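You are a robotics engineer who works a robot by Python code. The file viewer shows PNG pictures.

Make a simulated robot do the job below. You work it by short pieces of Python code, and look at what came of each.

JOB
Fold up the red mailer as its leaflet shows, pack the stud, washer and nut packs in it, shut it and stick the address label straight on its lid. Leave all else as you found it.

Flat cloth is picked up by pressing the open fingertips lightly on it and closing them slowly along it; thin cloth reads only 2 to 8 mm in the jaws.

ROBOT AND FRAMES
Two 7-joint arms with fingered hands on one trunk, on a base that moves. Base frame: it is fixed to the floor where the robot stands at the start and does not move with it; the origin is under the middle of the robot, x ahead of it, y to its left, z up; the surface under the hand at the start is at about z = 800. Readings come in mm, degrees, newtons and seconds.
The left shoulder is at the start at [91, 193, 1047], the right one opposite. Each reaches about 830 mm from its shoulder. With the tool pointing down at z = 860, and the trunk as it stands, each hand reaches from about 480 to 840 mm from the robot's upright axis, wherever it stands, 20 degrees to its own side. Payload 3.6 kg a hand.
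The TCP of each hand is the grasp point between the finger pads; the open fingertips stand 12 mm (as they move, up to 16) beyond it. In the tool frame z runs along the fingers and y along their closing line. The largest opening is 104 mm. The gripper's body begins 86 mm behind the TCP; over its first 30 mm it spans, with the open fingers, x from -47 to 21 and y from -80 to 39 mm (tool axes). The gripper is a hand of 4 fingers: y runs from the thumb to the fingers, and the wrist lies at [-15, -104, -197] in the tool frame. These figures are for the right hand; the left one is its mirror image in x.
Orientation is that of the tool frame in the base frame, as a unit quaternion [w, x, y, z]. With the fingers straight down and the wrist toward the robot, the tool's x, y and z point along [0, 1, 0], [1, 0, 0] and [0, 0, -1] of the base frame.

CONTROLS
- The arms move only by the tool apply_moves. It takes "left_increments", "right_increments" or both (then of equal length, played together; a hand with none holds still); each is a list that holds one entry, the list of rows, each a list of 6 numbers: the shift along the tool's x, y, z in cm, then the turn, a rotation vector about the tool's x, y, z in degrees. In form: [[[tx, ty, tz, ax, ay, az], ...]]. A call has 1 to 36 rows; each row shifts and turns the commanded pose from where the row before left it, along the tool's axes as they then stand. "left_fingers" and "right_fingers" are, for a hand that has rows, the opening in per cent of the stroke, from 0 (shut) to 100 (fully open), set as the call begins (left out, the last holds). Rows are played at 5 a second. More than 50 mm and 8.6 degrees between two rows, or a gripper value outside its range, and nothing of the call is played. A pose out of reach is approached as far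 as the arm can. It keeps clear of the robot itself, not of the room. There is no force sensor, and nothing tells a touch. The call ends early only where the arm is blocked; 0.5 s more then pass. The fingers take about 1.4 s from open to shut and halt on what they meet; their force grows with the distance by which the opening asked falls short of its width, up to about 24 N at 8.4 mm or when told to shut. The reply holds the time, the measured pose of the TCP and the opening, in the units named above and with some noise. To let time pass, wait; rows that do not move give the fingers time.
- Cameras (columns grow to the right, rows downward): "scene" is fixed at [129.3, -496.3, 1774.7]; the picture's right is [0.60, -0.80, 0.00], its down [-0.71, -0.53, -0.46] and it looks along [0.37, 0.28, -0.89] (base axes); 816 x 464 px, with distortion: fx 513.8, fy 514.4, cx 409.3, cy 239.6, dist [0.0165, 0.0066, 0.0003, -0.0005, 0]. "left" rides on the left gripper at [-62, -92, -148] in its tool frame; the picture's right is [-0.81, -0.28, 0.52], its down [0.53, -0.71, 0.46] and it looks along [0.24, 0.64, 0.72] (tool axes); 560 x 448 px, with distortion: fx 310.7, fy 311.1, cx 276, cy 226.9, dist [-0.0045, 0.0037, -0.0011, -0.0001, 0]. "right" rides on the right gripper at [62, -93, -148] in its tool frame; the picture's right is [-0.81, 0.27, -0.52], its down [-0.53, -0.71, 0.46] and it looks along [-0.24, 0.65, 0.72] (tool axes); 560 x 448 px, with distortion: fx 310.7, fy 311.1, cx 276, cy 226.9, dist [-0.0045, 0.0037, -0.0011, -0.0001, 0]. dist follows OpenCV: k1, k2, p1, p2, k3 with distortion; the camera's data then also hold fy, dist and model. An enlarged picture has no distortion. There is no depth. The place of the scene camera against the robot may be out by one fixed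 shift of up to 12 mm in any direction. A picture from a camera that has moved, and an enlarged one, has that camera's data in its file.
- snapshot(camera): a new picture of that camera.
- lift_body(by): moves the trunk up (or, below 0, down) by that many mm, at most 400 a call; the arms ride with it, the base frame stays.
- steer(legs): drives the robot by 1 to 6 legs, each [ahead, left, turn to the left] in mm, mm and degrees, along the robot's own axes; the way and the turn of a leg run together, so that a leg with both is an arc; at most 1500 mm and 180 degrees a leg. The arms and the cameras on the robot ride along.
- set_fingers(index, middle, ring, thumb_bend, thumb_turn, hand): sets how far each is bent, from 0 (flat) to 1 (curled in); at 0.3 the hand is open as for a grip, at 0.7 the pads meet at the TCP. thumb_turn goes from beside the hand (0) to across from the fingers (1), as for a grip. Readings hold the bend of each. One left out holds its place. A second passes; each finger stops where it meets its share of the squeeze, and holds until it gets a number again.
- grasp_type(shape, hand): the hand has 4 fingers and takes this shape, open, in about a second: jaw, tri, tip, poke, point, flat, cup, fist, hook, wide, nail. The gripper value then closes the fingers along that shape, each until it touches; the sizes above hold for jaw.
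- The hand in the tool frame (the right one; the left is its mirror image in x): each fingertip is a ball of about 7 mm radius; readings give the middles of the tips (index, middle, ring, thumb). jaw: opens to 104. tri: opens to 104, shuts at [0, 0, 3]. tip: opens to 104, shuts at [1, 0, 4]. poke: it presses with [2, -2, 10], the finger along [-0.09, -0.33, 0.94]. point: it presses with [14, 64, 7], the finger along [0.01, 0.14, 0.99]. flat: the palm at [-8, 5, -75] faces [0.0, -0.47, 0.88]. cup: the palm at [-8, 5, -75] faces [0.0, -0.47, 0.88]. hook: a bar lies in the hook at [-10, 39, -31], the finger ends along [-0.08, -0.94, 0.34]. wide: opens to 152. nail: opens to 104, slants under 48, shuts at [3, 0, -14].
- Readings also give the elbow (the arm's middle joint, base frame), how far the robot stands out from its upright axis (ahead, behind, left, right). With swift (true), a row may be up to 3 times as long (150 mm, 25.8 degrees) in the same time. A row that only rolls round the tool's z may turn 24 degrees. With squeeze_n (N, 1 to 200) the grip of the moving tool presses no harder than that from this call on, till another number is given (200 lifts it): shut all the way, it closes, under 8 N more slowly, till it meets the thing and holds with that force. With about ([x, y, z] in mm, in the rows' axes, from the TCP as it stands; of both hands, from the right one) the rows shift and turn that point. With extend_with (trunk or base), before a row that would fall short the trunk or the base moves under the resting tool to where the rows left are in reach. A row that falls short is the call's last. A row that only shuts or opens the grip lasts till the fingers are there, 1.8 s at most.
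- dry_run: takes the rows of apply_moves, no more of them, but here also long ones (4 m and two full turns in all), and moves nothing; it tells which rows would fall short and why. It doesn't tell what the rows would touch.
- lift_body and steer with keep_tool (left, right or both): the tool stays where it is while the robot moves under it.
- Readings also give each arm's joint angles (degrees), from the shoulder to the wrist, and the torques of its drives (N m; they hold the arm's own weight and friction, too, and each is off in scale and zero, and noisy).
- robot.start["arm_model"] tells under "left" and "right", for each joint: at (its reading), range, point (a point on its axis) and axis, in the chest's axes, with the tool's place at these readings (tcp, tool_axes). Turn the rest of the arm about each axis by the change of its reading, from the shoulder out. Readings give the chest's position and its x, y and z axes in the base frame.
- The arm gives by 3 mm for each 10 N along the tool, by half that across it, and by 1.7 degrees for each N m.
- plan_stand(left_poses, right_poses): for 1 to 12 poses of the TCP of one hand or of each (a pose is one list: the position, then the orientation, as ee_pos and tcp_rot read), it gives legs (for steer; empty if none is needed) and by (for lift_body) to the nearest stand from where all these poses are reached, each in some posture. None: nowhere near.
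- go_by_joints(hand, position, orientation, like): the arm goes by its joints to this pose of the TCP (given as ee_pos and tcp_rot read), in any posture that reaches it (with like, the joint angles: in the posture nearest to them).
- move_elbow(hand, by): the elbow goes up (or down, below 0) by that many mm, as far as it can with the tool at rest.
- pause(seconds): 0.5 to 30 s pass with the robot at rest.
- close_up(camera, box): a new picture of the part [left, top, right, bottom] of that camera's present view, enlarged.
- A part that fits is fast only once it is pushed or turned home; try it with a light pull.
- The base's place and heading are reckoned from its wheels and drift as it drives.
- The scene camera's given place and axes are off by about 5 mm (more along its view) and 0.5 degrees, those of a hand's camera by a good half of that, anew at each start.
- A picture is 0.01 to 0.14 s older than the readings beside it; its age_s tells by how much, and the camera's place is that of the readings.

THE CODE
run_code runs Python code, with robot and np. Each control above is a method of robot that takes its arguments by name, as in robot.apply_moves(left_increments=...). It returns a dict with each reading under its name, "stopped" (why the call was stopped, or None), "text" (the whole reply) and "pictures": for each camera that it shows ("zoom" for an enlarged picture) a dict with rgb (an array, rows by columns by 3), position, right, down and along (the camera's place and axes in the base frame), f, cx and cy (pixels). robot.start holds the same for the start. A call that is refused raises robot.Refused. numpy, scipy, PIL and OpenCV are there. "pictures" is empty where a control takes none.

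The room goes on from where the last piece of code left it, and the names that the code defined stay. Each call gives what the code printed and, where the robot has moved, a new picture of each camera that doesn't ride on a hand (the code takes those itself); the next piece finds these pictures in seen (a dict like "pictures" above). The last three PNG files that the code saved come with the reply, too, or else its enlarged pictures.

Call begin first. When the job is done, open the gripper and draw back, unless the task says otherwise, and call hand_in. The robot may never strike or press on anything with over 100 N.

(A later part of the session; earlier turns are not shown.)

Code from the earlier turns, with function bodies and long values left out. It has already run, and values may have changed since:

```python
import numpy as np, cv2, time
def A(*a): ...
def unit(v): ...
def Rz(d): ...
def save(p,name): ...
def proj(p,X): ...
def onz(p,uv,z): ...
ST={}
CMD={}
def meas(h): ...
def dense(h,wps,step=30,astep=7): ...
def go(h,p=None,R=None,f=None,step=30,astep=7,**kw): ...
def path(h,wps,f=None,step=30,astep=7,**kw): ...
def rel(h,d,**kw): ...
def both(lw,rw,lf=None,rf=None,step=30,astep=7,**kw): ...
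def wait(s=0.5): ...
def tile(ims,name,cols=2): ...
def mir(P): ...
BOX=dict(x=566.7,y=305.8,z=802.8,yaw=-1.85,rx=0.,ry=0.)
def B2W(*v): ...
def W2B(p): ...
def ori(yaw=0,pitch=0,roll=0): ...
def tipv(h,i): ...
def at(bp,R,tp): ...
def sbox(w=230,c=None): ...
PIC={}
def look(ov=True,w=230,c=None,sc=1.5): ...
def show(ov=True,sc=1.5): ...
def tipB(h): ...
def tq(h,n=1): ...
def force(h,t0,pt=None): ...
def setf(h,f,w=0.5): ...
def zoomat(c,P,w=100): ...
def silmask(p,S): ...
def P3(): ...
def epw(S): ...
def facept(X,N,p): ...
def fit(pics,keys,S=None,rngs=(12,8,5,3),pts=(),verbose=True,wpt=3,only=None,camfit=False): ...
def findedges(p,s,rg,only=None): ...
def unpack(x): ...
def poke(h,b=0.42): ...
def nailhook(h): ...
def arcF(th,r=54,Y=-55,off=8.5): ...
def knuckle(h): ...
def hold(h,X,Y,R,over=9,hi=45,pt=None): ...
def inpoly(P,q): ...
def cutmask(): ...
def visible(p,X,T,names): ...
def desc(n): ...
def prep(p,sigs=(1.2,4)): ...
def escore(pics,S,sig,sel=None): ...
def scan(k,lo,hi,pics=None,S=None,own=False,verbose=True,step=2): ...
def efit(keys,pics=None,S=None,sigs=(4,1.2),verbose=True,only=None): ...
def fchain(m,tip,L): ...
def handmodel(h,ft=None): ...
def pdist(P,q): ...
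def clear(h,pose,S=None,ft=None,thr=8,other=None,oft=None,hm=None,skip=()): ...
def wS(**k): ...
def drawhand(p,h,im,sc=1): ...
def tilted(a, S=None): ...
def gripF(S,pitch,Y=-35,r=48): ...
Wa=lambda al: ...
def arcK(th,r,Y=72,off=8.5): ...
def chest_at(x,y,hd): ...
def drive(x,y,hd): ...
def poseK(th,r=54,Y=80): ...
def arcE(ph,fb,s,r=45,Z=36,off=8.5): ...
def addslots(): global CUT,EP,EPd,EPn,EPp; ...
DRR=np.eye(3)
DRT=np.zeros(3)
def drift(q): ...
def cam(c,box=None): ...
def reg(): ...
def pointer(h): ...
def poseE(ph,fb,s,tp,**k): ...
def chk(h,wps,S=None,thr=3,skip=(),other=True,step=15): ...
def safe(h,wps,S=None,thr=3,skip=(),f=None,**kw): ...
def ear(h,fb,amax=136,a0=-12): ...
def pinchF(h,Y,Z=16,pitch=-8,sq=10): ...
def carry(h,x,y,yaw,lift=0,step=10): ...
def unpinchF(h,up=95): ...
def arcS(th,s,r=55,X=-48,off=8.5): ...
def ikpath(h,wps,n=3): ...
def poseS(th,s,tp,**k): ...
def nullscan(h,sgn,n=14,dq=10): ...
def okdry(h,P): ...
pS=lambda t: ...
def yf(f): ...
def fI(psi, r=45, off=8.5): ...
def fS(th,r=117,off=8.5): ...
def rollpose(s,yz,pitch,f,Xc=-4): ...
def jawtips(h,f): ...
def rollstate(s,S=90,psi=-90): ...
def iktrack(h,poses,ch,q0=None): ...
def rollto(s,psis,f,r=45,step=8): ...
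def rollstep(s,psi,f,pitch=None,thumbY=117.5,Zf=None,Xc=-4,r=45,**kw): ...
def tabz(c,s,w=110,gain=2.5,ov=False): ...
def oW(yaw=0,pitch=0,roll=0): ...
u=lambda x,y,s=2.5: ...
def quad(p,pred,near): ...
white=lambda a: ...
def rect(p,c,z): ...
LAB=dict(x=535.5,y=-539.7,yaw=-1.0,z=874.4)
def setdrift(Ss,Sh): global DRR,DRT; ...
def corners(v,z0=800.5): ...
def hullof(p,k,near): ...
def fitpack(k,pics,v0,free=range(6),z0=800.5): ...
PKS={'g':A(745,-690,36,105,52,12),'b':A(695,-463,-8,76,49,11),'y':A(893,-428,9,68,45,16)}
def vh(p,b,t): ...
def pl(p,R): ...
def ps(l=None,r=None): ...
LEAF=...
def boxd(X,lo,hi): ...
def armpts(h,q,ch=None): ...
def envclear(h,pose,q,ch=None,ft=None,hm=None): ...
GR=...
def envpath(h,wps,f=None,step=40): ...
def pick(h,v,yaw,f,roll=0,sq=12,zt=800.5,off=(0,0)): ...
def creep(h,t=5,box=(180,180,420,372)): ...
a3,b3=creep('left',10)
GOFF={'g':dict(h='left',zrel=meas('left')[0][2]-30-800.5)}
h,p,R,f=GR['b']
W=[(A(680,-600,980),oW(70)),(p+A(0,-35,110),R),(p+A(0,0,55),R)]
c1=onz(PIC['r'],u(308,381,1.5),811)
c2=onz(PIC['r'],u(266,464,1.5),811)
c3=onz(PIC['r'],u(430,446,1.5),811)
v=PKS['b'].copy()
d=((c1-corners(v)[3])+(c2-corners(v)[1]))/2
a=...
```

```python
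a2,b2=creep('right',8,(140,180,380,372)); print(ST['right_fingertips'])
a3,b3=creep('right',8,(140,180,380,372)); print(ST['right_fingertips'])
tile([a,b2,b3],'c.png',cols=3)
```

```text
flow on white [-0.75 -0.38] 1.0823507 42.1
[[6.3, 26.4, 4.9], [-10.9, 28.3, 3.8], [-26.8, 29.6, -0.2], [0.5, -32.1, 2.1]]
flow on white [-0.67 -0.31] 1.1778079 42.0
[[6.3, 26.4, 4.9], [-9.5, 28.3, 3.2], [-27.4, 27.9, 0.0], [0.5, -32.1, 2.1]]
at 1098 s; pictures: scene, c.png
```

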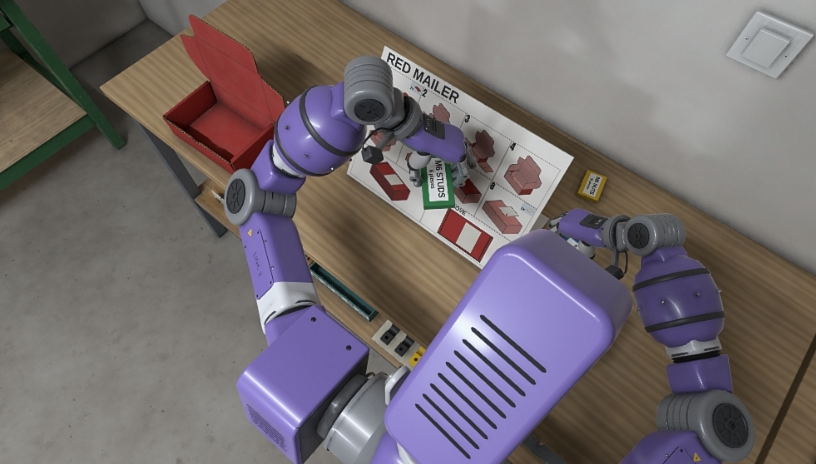

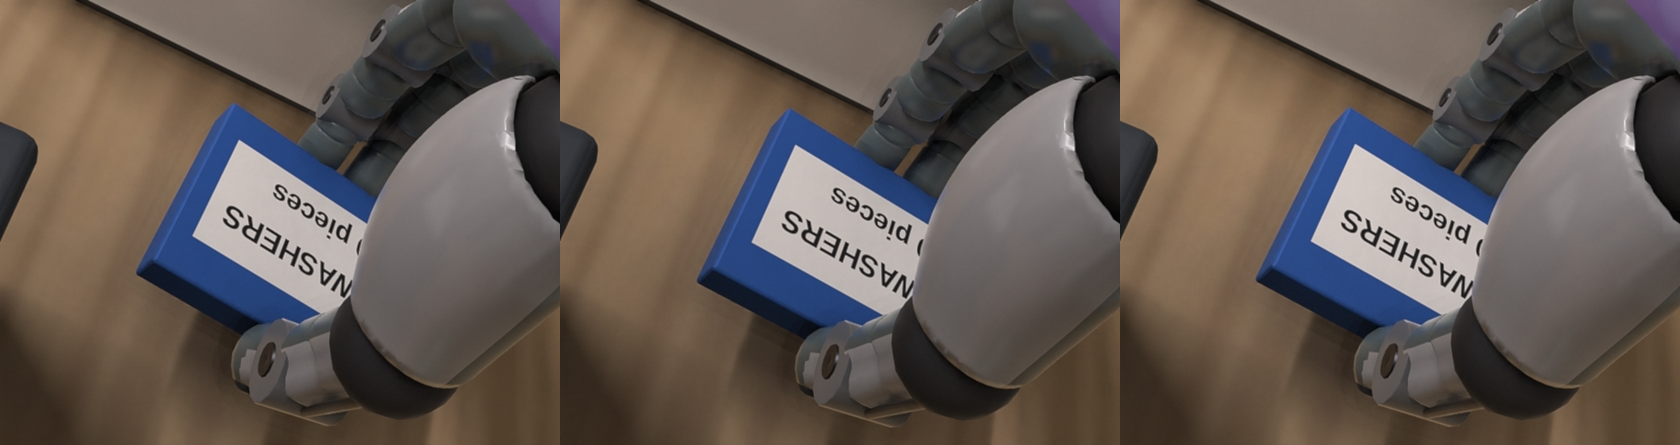

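```python
W=[(CMD['right'][0]+A(0,-10,30),None),(CMD['right'][0]+A(0,-50,100),None),(A(660,-590,1020),oW(70)),(A(575,-670,1030),oW(55))]
if envpath('right',W)>15: path('right',W,step=20)
both([(A(575,-270,1030),oW(-55))],[(None,None)],step=20)
drive(-40,-490,0); print(ST['left_grip_width'],ST['right_grip_width'],meas('left')[0],meas('right')[0])
drive(-40,325,0); print(ST['left_grip_width'],ST['right_grip_width'],meas('left')[0],meas('right')[0])
drive(-90,325,0)
both([(A(430,500,1000),oW(-60))],[(A(430,150,1000),oW(60))],step=20)
look(w=300); reg(); PIC['s']=cam('scene',sbox(300)); show()
```

```text
right 10 {'leaf': (39, 'palm', 0), 'disp': (57, 'thumb1', 0), 'wall': (231, 'wrist', 0), 'other': (208, '', 0)}
right: p=[ 574.7 -670.2 1029. ] err=[-0.3 -0.2 -1. ] aerr=0.3 w=42.0 q=[126.  61. -57. 110. 105. -85.  -2.] t=1101.9
left: p=[ 576.6 -269.1 1028.7] err=[ 1.6  0.9 -1.3] aerr=0.3 w=44.9 q=[111.  56. -34. 107.  99. -97.  -5.] t=1102.8
right: p=[ 574.6 -670.1 1028.6] err=[-0.4 -0.1 -1.4] aerr=0.4 w=42.0 q=[126.  61. -57. 110. 105. -85.  -2.] t=1102.8
drive None [] [-41.1, -489.4, 0.6] [546.0, 288.0, 522.0, 530.0]
44.9 42.0 [ 437.4 -270.3 1031.2] [ 436.9 -669.8 1028.5]
drive None [] [-42.8, 349.7, 0.2] [547.0, 288.0, 522.0, 530.0]
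44.8 42.9 [ 442.1  564.2 1030.7] [ 440.3  163.4 1029.3]
drive None [] [-88.8, 322.4, 0.4] [546.0, 288.0, 521.0, 530.0]
left: p=[430.5 500.9 999.4] err=[ 0.5  0.9 -0.6] aerr=0.4 w=44.9 q=[109.  49. -38. 102.  94. -94. -10.] t=1115.0
right: p=[430.1 150.7 998.4] err=[ 0.1  0.7 -1.6] aerr=0.2 w=42.9 q=[122.  56. -58. 103. 103. -82. -11.] t=1115.0
efit {'x': 480.3, 'y': 314.5, 'yaw': 1.8} score 58
efit {'x': 477.6, 'y': 336.2, 'yaw': 2.6} score 128
at 1115 s; pictures: scene, a.png, b.png
```

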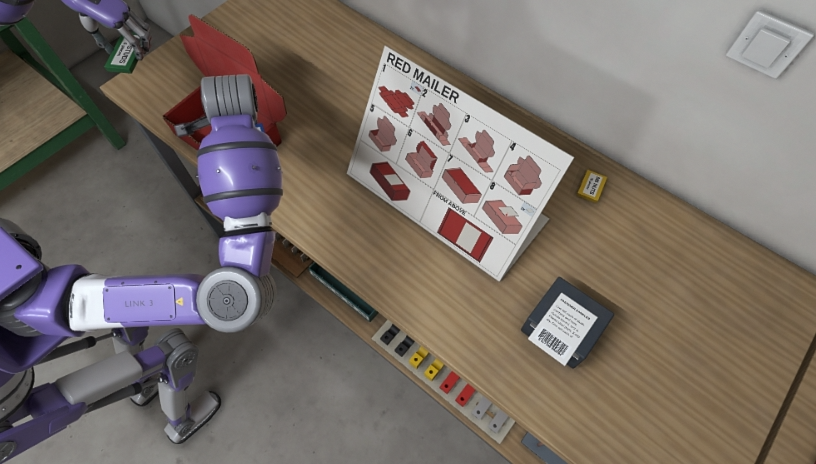

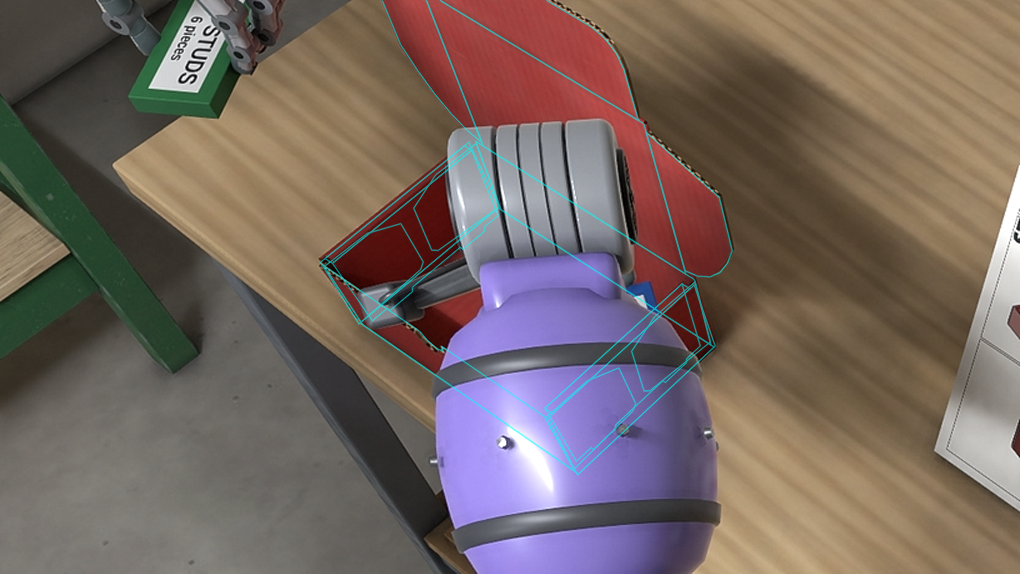

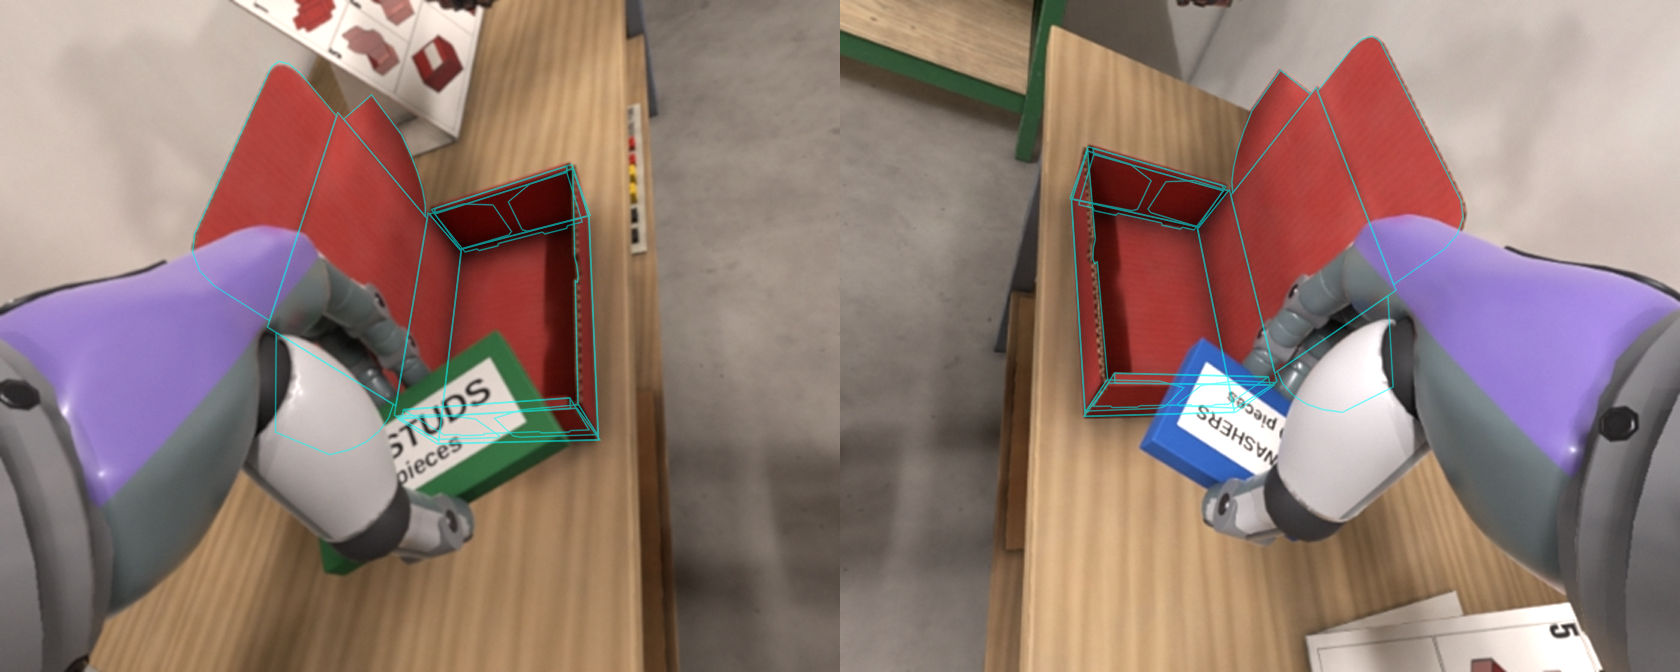

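```python
def inhand(h,p,uvs,k,ztop):
    a,R=meas(h); c=[R.T@(onz(p,x,a[2]-ztop)-a) for x in uvs]; print(np.round(c,1),np.linalg.norm(c[0]-c[1]).round(1))
    m=(c[0]+c[1])/2; d=unit(c[0]-c[1]); n=A(d[1],-d[0],0); n*=-np.sign(n@m); return m+n*PKS[k][3]/2,np.degrees(np.arctan2(d[0],d[1]))
cg,ag=inhand('left',PIC['l'],[u(498,332,1.5),u(561,432,1.5)],'g',2.9); print(cg,ag)
cb,ab=inhand('right',PIC['r'],[u(373,342,1.5),u(314,436,1.5)],'b',GOFF['b']['zrel']-10.4); print(cb,ab,GOFF)
R=ori(-88,0); ctr=A(cg[0],cg[1],13.9)
W=[at([-10,55,150],R,ctr),at([4,51,80],R,ctr),at([4,51,12],R,ctr)]
safe('left',W,thr=3,step=20,skip=('B',))
look(w=300)
```

```text
[[-45.6  24.2   2.8]
 [-48.  -25.2   3.1]] 49.5
[ 4.42 -3.02  2.94] 2.7866720262753453
[[ 28.4  28.2   0.5]
 [ 33.6 -22.    0.4]] 50.5
[-6.32 -0.79  0.46] -5.926268520989455 {'g': {'h': 'left', 'zrel': np.float64(13.899999999999977)}, 'b': {'h': 'right', 'zrel': np.float64(10.899999999999977)}}
chk left 19 {'Pl:thumb1': (2.8, 18), 'Il:thumb1': (2.8, 18)}
Traceback (most recent call last):
  File "code141", line 8, in <module>
    safe('left',W,thr=3,step=20,skip=('B',))
    ~~~~^^^^^^^^^^^^^^^^^^^^^^^^^^^^^^^^^^^^
  File "code75", line 10, in safe
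    if chk(h,wps,S,thr,skip): raise Short('clearance')
                              ^^^^^^^^^^^^^^^^^^^^^^^^
Short: clearance
at 1115 s; pictures: none, as the robot has not moved
```

```python
def place(h,X,Y,R,ctr,fo,z0=1.4):
    safe(h,[at([X-12,Y,150],R,ctr),at([X,Y,85],R,ctr),at([X,Y,z0+10],R,ctr)],thr=3,step=20,skip=('B',))
    t0=tq(h)
    for z in (4,1.5,-0.5,-2.5):
        go(h,*at([X,Y,z0+z],R,ctr),quiet=True); F=force(h,t0); print(z,F.round(1),W2B(meas(h)[0]+meas(h)[1]@ctr).round(1))
        if F[2]>2.0: break
    go(h,None,None,f=fo,quiet=True); wait(0.8); print('open',ST[h+'_grip_width'])
    path(h,[(CMD[h][0]+A(0,0,25),None)],step=8,quiet=True); safe(h,[at([X-5,Y,110],R,ctr)],thr=1,step=20,skip=('B',),squeeze_n=200)
R=ori(-88,0)
place('left',4,48,R,ctr,55)
safe('left',[at([-45,170,190],ori(-60,0),ctr)],thr=3)
look(w=300)
```

```text
left: p=[474.7 380.9 825.4] err=[-0.57 -0.11 -2.5 ] aerr=0.0 w=44.8 q=[ 97.  29. -50.  85.  87. -83. -41.] t=1118.6
4 [-0.1  0.4  0.1] [ 5.4 47.4  4. ]
1.5 [0.1 0.4 1.5] [ 5.6 47.2  2.2]
-0.5 [ 0.1 -0.1  1.9] [ 5.7 47.2  0.7]
-2.5 [ 0.7 -1.2  3.8] [ 5.4 47.4  0.4]
open 49.7
left: p=[471.8 380.5 925.3] err=[ 1.52 -0.28 -1.2 ] aerr=0.2 w=56.9 q=[108.  28. -48.  85.  92. -91. -34.] t=1126.0
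left: p=[ 422.3  498.2 1004.9] err=[-0.51 -0.88 -1.6 ] aerr=0.5 w=57.0 q=[109.  49. -37. 105.  93. -94.  -6.] t=1127.5
at 1128 s; pictures: scene, a.png, b.png
```

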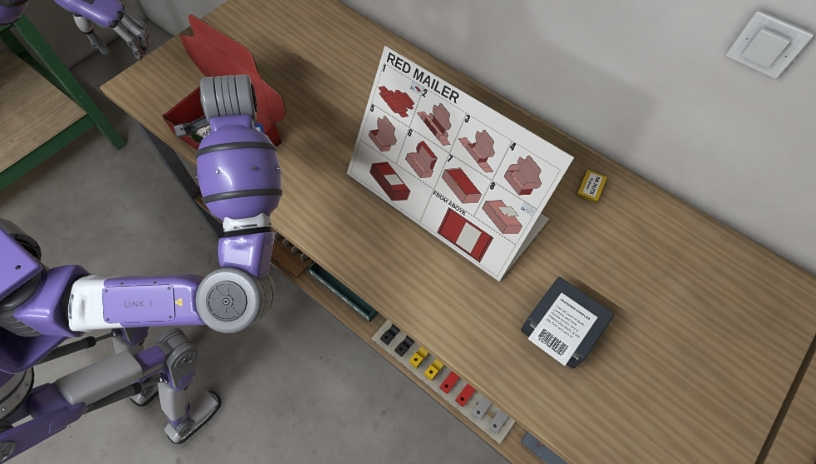

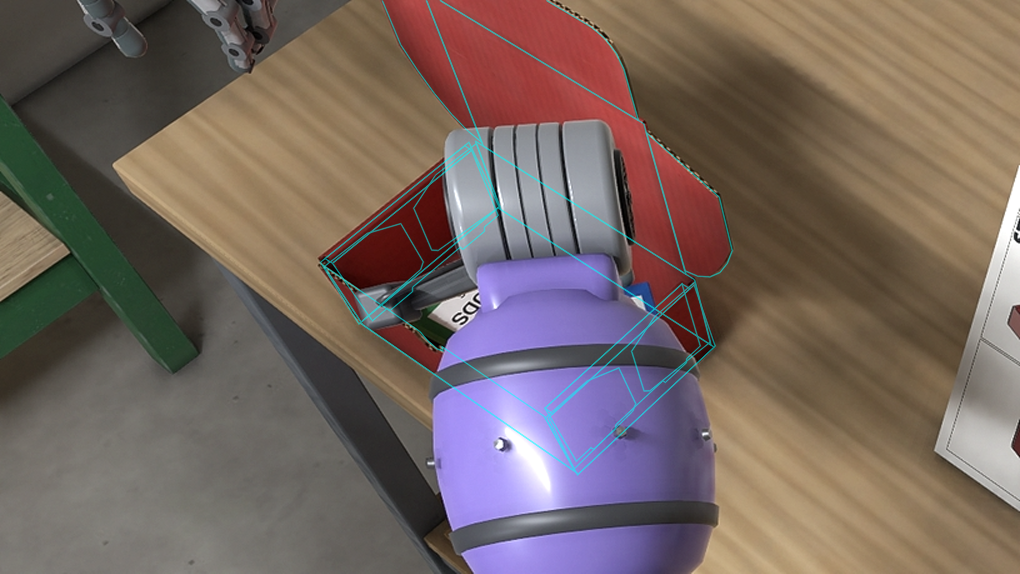

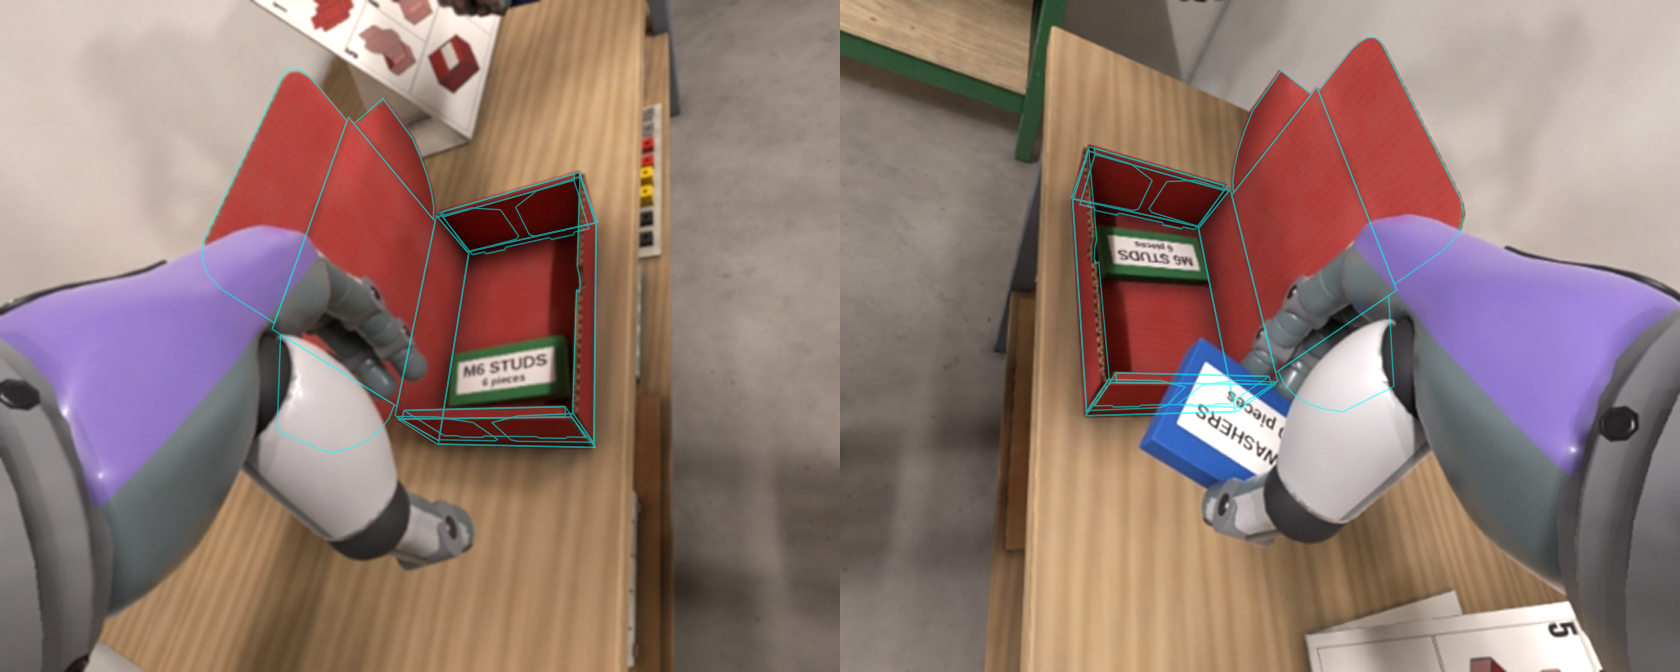

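```python
g0=B2W(4,48,0); vg=fitpack('g',[zoomat('left',g0,160),zoomat('right',g0,160)],A(g0[0],g0[1],BOX['yaw']+5,102.5,50,11),free=range(3),z0=804); print(W2B(A(vg[0],vg[1],0)),vg[2]-BOX['yaw'])
ctr=A(cb[0],cb[1],10.9); R=ori(94,0)
for Y in(-50,-53,-56): print(Y,clear('right',at([8,Y,1.4],R,ctr),thr=8,skip=('B','table')))
place('right',8,-51,R,ctr,52)
safe('right',[at([-45,-170,190],ori(60,0),ctr)],thr=3)
look(w=300)
```

```text
g [481.1 384.1   8.2 102.5  50.   11. ] med 1.02
[   5.64   47.68 -802.6 ] 5.5484000069311525
-50 {'eFr:thumb1': 6.0, 'eKr:thumb2': 8.0, 'eKr:thumb1': 5.0, 'Sr:thumb0': 4.1, 'Sr:thumb1': 7.0, 'Pr:thumb0': -2.6, 'Pr:thumb1': 0.1, 'Ir:thumb0': -2.6, 'Ir:thumb2': 5.0, 'Ir:thumb1': -0.2, 'Dr:wrist': 0.7}
-53 {'eFr:thumb2': 7.4, 'eFr:thumb1': 3.3, 'eKr:thumb0': 7.1, 'eKr:thumb2': 5.1, 'eKr:thumb1': 2.4, 'Sr:thumb0': 1.3, 'Sr:thumb1': 4.0, 'Pr:thumb0': -5.3, 'Pr:thumb1': -2.8, 'Ir:thumb0': -5.3, 'Ir:thumb2': 2.0, 'Ir:thumb1': -3.2, 'Dr:wrist': 1.1}
-56 {'eFr:thumb0': 7.4, 'eFr:thumb2': 4.9, 'eFr:thumb1': 0.8, 'eKr:thumb0': 5.7, 'eKr:thumb2': 2.3, 'eKr:thumb1': -0.1, 'Sr:thumb0': -1.5, 'Sr:thumb2': 6.2, 'Sr:thumb1': 1.0, 'Pr:thumb0': -7.8, 'Pr:thumb1': -5.6, 'Ir:thumb0': -7.8, 'Ir:thumb2': -1.0, 'Ir:thumb1': -6.2, 'Dr:wrist': 1.6}
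chk right 20 {'Pr:thumb1': (-0.4, 19), 'Ir:thumb1': (-0.4, 19), 'Pr:thumb0': (2.9, 19), 'Ir:thumb0': (2.9, 19)}
Traceback (most recent call last):
  File "code143", line 4, in <module>
    place('right',8,-51,R,ctr,52)
    ~~~~~^^^^^^^^^^^^^^^^^^^^^^^^
  File "code142", line 2, in place
    safe(h,[at([X-12,Y,150],R,ctr),at([X,Y,85],R,ctr),at([X,Y,z0+10],R,ctr)],thr=3,step=20,skip=('B',))
    ~~~~^^^^^^^^^^^^^^^^^^^^^^^^^^^^^^^^^^^^^^^^^^^^^^^^^^^^^^^^^^^^^^^^^^^^^^^^^^^^^^^^^^^^^^^^^^^^^^^
  File "code75", line 10, in safe
    if chk(h,wps,S,thr,skip): raise Short('clearance')
                              ^^^^^^^^^^^^^^^^^^^^^^^^
Short: clearance
at 1128 s; pictures: 1713_zoom.png, 1715_zoom.png
```

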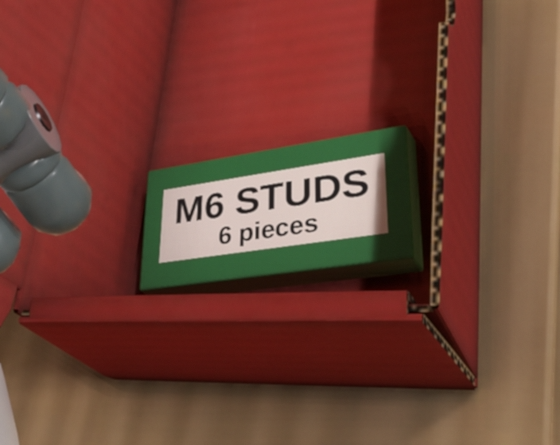

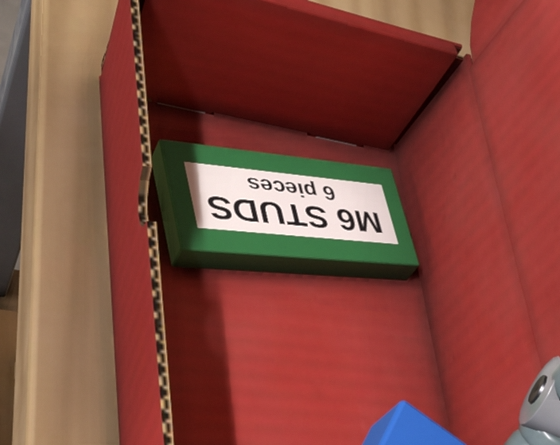

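```python
R=ori(94,0); X,Y=2,-41
safe('right',[at([X-12,Y,150],R,ctr),at([X,Y,85],R,ctr),at([X,Y,11],R,ctr)],thr=2.5,step=20,skip=('B',))
t0=tq('right')
for z in (4,1.5,0,-1.5):
    go('right',*at([X,Y,1.4+z],R,ctr),quiet=True); F=force('right',t0); print(z,F.round(1),W2B(meas('right')[0]+meas('right')[1]@ctr).round(1))
    if F[2]>1.5: break
go('right',None,None,f=54,quiet=True,squeeze_n=200); wait(1.5); print('open',ST['right_grip_width'],tipB('right').round(1).tolist())
tm=tipv('right',1); b=tipB('right')[1]; R2=ori(90,18)
W=[at([b[0],b[1]+1,11],R,tm),at([b[0]-2,b[1]+1,10.5],R2,tm),at([b[0]-2,-33+7,10.5],R2,tm),at([b[0]-2,-15,14],R2,tm),at([b[0]-10,-15,110],R2,tm)]
safe('right',W,thr=1,skip=('B','table'),step=8)
safe('right',[at([-45,-170,190],ori(60,0),ctr)],thr=3)
look(w=300)
```

```text
right: p=[476.4 296.3 827.3] err=[1.26 0.86 2.8 ] aerr=0.4 w=42.6 q=[107.  27. -66.  78. 100. -78. -51.] t=1131.8
4 [-0.3 -0.6  1.2] [  2.3 -40.2   7. ]
1.5 [-0.5  0.5  2.3] [  3.2 -39.3   5.6]
open 55.8 [[-11.6, -5.0, 10.5], [6.3, -4.2, 10.8], [22.7, -1.9, 14.8], [-1.0, -75.4, 12.3]]
chk right 15 {'Ir:thumb2': (-0.8, 6), 'Ir:thumb1': (-1.3, 6)}
Traceback (most recent call last):
  File "code144", line 10, in <module>
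    safe('right',W,thr=1,skip=('B','table'),step=8)
    ~~~~^^^^^^^^^^^^^^^^^^^^^^^^^^^^^^^^^^^^^^^^^^^
  File "code75", line 10, in safe
    if chk(h,wps,S,thr,skip): raise Short('clearance')
                              ^^^^^^^^^^^^^^^^^^^^^^^^
Short: clearance
at 1136 s; pictures: scene
```

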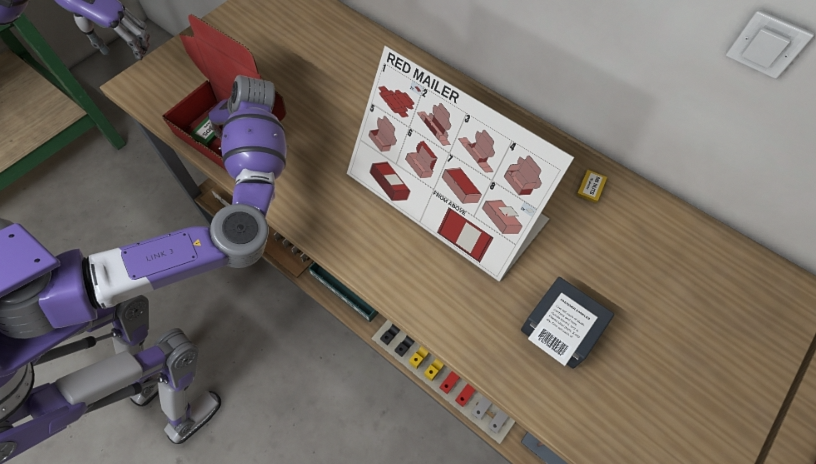

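```python
safe('right',[at([b[0],8,11],R,tm),at([b[0]-2,9,11],R2,tm)],thr=1,skip=('B','table'),step=8)
setf('right',36,1.0); tm=tipv('right',1); print(tipB('right').round(1).tolist())
W=[at([b[0]-2,-5,10.5],R2,tm),at([b[0]-2,-33+7,10.5],R2,tm),at([b[0]-2,-15,14],R2,tm),at([b[0]-10,-15,110],R2,tm)]
safe('right',W,thr=1,skip=('B','table'),step=8)
safe('right',[at([-45,-170,190],ori(60,0),ctr)],thr=3)
look(w=300)
```

```text
right: p=[472.3 313.7 831.1] err=[1.29 0.52 2.88] aerr=0.5 w=55.1 q=[116.  20. -75.  78.  90. -84. -36.] t=1137.3
[[-13.5, 2.9, 15.5], [4.4, 1.7, 16.0], [20.7, 3.5, 18.5], [-6.6, -46.5, 32.0]]
right: p=[464.5 298.  923.8] err=[0.6  0.12 0.46] aerr=0.2 w=36.1 q=[125.  21. -72.  78.  97. -92. -34.] t=1143.7
right: p=[ 435.9  167.6 1004.2] err=[ 0.68 -0.37  0.7 ] aerr=0.5 w=36.1 q=[125.  53. -59. 100. 104. -83. -12.] t=1145.5
at 1146 s; pictures: scene, a.png, b.png
```

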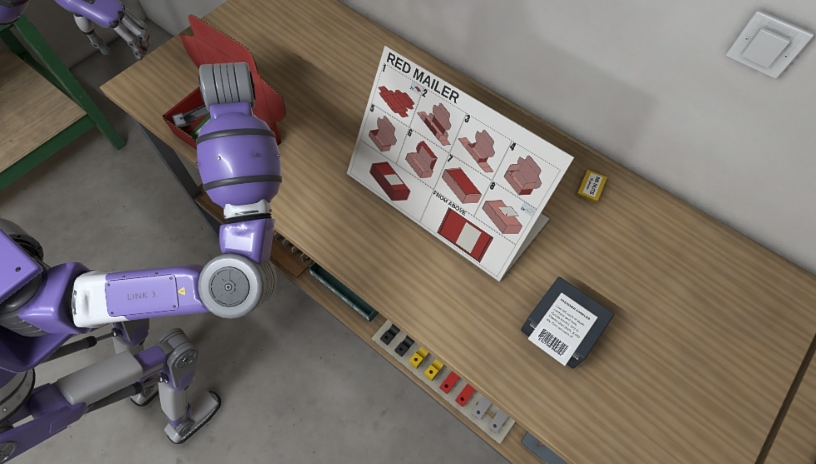

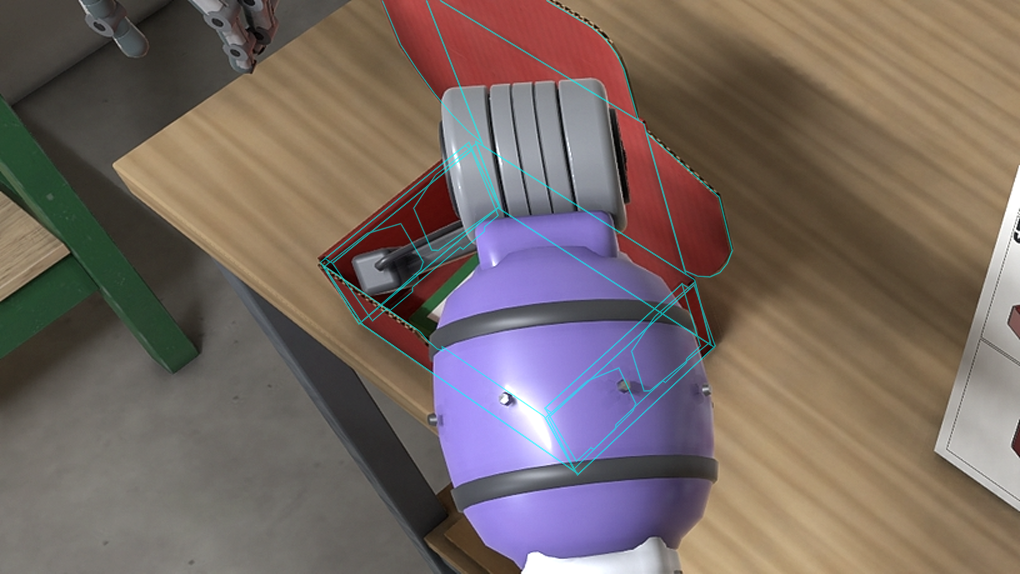

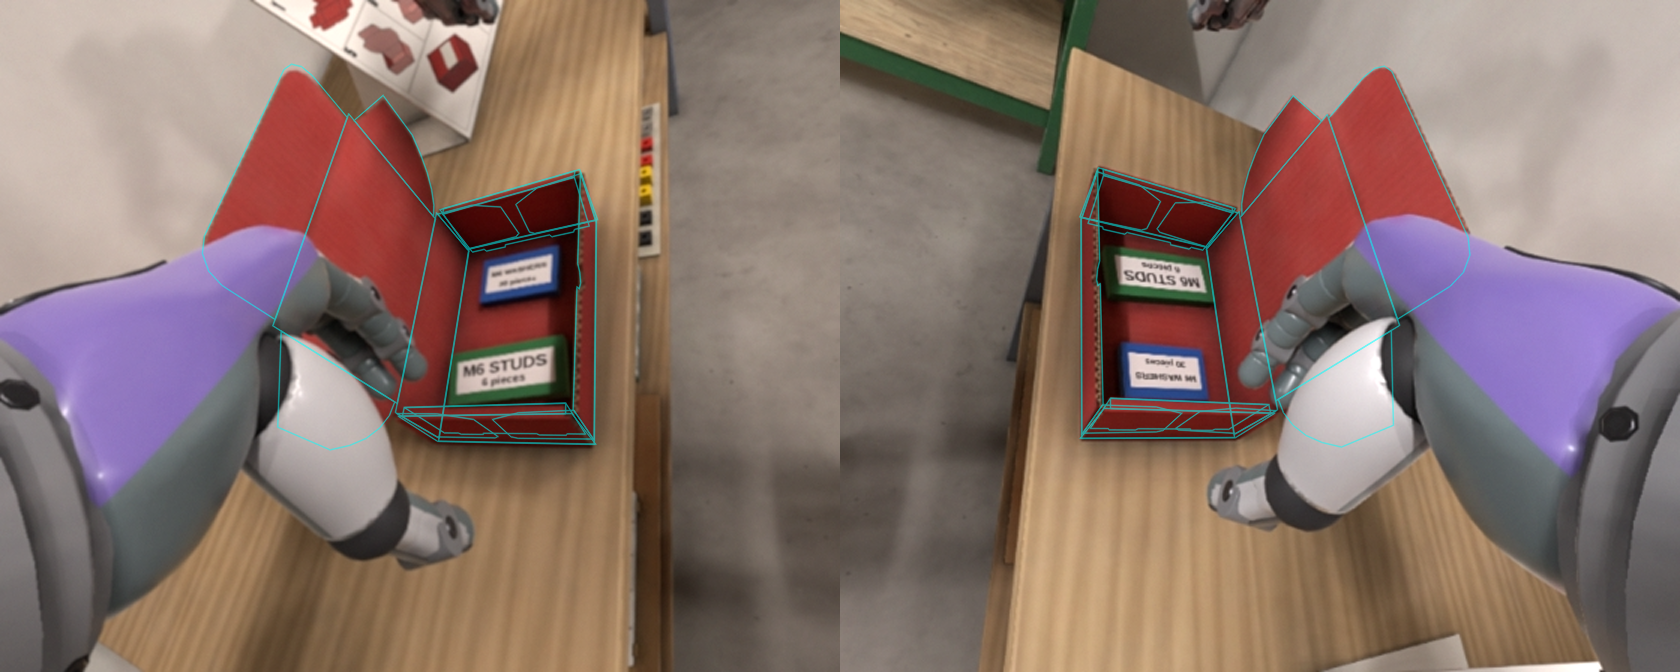

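```python
b0=B2W(2,-56,0); vb=fitpack('b',[zoomat('left',b0,160),zoomat('right',b0,160)],A(b0[0],b0[1],BOX['yaw']+3,75,48,10.4),free=range(3),z0=804); print(W2B(A(vb[0],vb[1],0)),vb[2]-BOX['yaw'])
for f in(64,72):
  for X in(-8,-4,0):
    print(f,X,clear('right',at([X,-5,1.4],ori(3,0),[0,0,12]),ft=jawtips('right',f),thr=8,skip=('B','table')))
save(np.zeros((4,4,3),np.uint8),'a.png')
```

```text
b [481.7 282.5   4.1  75.   48.   10.4] med 2.07
[   1.57  -53.86 -802.6 ] 1.463931983548317
64 -8 {'F:thumb0': 7.7, 'F:thumb2': 6.7, 'F:thumb1': 4.7}
64 -4 {'K:ring1': 6.2, 'K:middle1': 4.5, 'K:ring2': 7.2, 'K:middle2': 5.5}
64 0 {'K:middle1': 0.5, 'K:middle3': 7.6, 'K:ring2': 3.2, 'K:middle2': 1.5, 'K:ring1': 2.2, 'K:ring3': 7.3, 'L:middle1': 7.9}
72 -8 {'F:thumb0': 7.7, 'F:thumb2': 4.6, 'F:thumb1': 3.4, 'K:middle1': 7.2}
72 -4 {'F:thumb1': 7.4, 'K:ring1': 4.9, 'K:middle1': 3.2, 'K:ring2': 5.9, 'K:middle2': 4.2}
72 0 {'K:middle1': -0.8, 'K:middle3': 4.4, 'K:middle2': 0.2, 'K:ring2': 1.9, 'K:ring1': 0.9, 'K:index1': 7.9, 'K:ring3': 4.2, 'L:ring1': 7.0, 'L:middle1': 6.5}
at 1146 s; pictures: none, as the robot has not moved
```

```python
BOXA=dict(BOX); DRA=(DRR.copy(),DRT.copy())
both([(A(385,520,1050),oW(-45))],[(A(410,110,1030),oW(25))],lf=60,rf=80)
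drive(-60,-420,0)
def regLAB():
    o=[]
    c=None
    for cn in('left','right'):
        p=cam(cn); uv=proj(p,A(LAB['x'],LAB['y'],LAB['z']))
        if np.isnan(uv).any() or not(40<uv[0]<520 and 40<uv[1]<410): print(cn,'out of view'); continue
        z=zoomat(cn,A(LAB['x'],LAB['y'],LAB['z']),240); r=rect(z,quad(z,white2,proj(z,A(LAB['x'],LAB['y'],LAB['z']))),LAB['z']); print(cn,r.round(1))
        if abs(r[2]-114.5)<4 and abs(r[3]-76)<4: o.append(r)
    return np.mean(o,0)
white2=lambda a:(a.min(-1)>125)&(a[...,2]>a[...,0]*0.8)
r=regLAB(); print(r,LAB)
PIC['l']=cam('left'); PIC['r']=cam('right'); show(False)
```

```text
left: p=[ 385.1  519.5 1048.1] err=[ 0.1 -0.5 -1.9] aerr=0.2 w=62.9 q=[116.  55. -35. 112.  95. -99.  10.] t=1147.2
right: p=[ 411.   110.2 1030.7] err=[1.  0.2 0.7] aerr=0.2 w=85.3 q=[130.  63. -59. 114.  90. -88.  27.] t=1147.2
drive None [] [-66.3, -431.6, 0.8] [573.0, 288.0, 516.0, 535.0]
left [ 539.8 -531.4  114.5   76.    -0. ]
right [ 539.5 -530.3  115.4   99.1    0.3]
[ 539.82 -531.38  114.46   75.96   -0.03] {'x': 535.5, 'y': -539.7, 'yaw': -1.0, 'z': 874.4}
at 1154 s; pictures: scene, a.png, b.png
```

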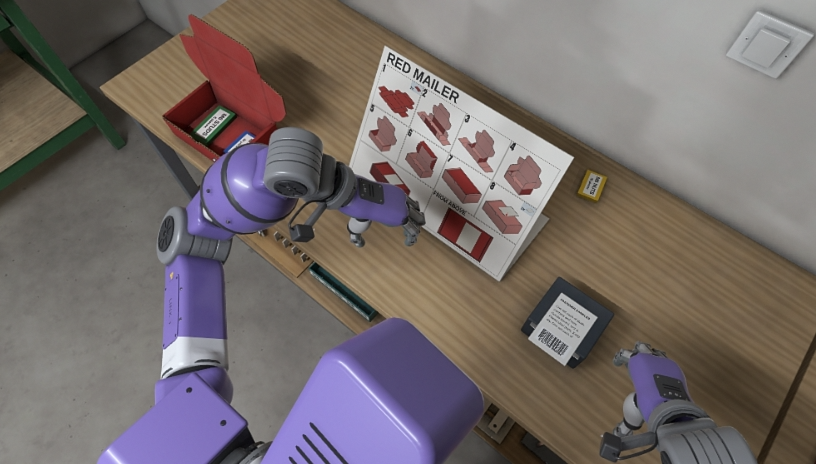

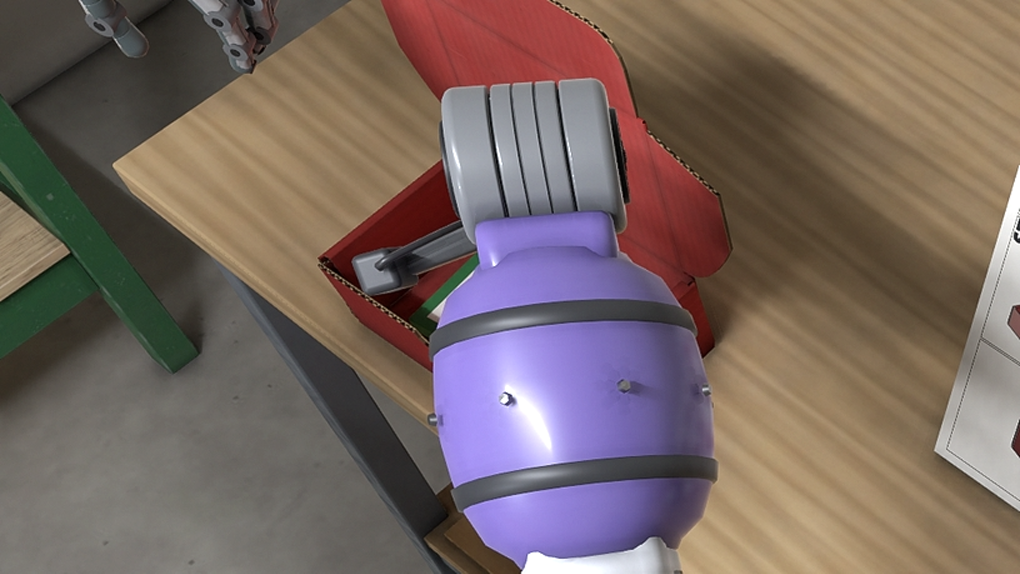

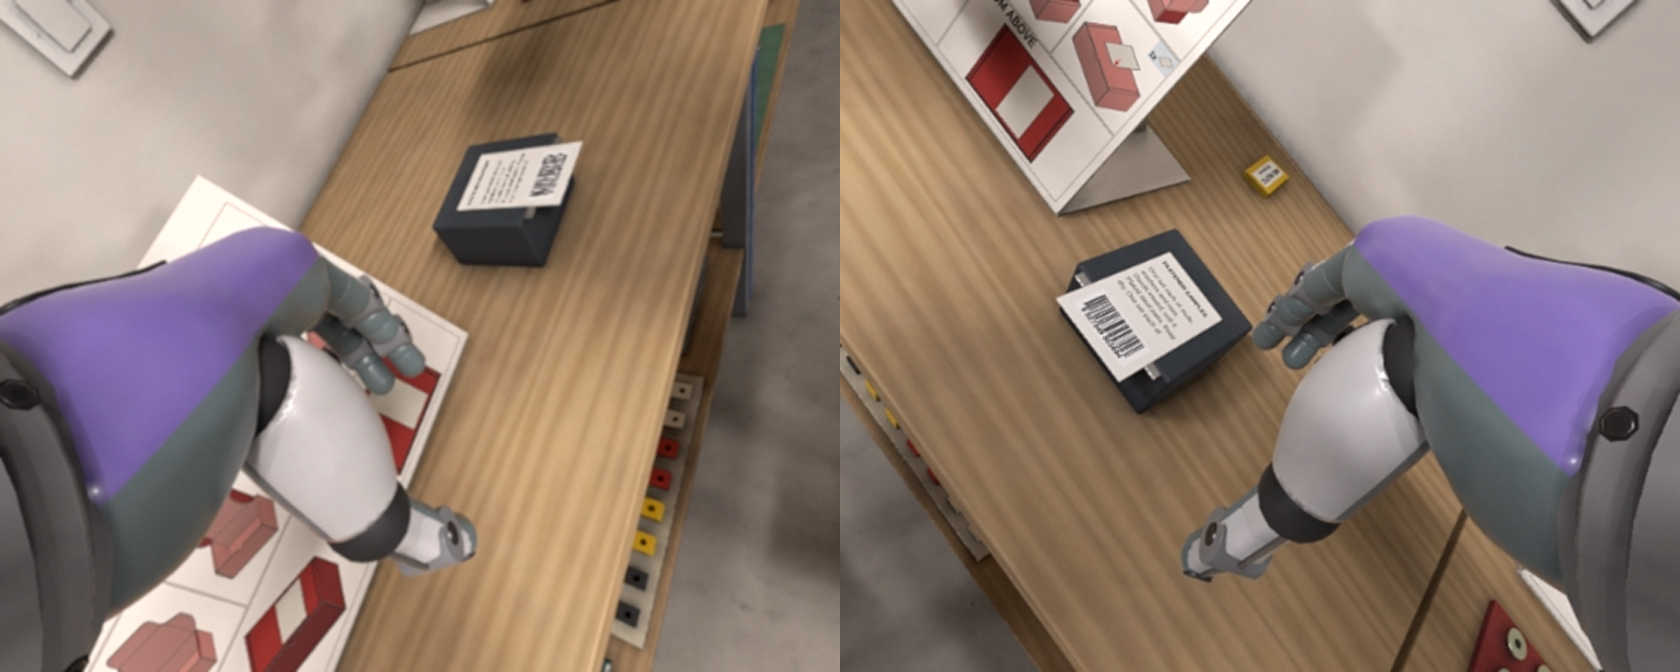

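```python
def shiftenv(new):
    global LEAF
    R=Rz(new[4]-LAB['yaw']); t=A(new[0],new[1],0)-R@A(LAB['x'],LAB['y'],0)
    LEAF=LEAF@R.T+t; PKS['y'][:2]=(R@A(PKS['y'][0],PKS['y'][1],0)+t)[:2]; PKS['y'][2]+=new[4]-LAB['yaw']; LAB.update(x=new[0],y=new[1],yaw=new[4])
shiftenv(r); print(PKS['y'])
go('right',A(400,-810,1030),oW(5))
drive(*ST['robot x, y, heading'][:2],20); drive(135,-410,20)
v=PKS['y']; R=oW(v[2]); p=A(v[0],v[1],812)
W=[(A(800,-590,960),oW(15)),(p+A(-12,-90,80),R),(p+A(-5,-5,45),R)]
m=envpath('right',W+[(p,R)],80); print(okdry('right',dense('right',W+[(p,R)])))
if m>12: path('right',W[:2],step=20)
PIC['l']=cam('left'); PIC['r']=cam('right'); show(False)
```

```text
[ 895.37 -413.22   11.77   68.     44.     10.  ]
right: p=[ 399.9 -809.4 1029.9] err=[-0.1  0.6 -0.1] aerr=0.3 w=85.3 q=[125.  86. -54. 111.  90. -89.  21.] t=1155.5
drive None [] [-64.1, -429.8, 20.3] [543.0, 288.0, 516.0, 566.0]
drive None [] [138.1, -411.9, 20.0] [544.0, 288.0, 516.0, 566.0]
right 13 {'leaf': (37, 'wrist', 10), 'disp': (65, 'arm7', 12), 'wall': (15, 'ring1', 12), 'other': (334, '', 10)}
every row is in reach
right: p=[ 883.  -504.9  891.7] err=[-0.37 -1.68 -0.3 ] aerr=0.4 w=85.3 q=[114.  54. -64.  80.  61. -73.  32.] t=1162.6
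at 1163 s; pictures: scene, a.png, b.png
```

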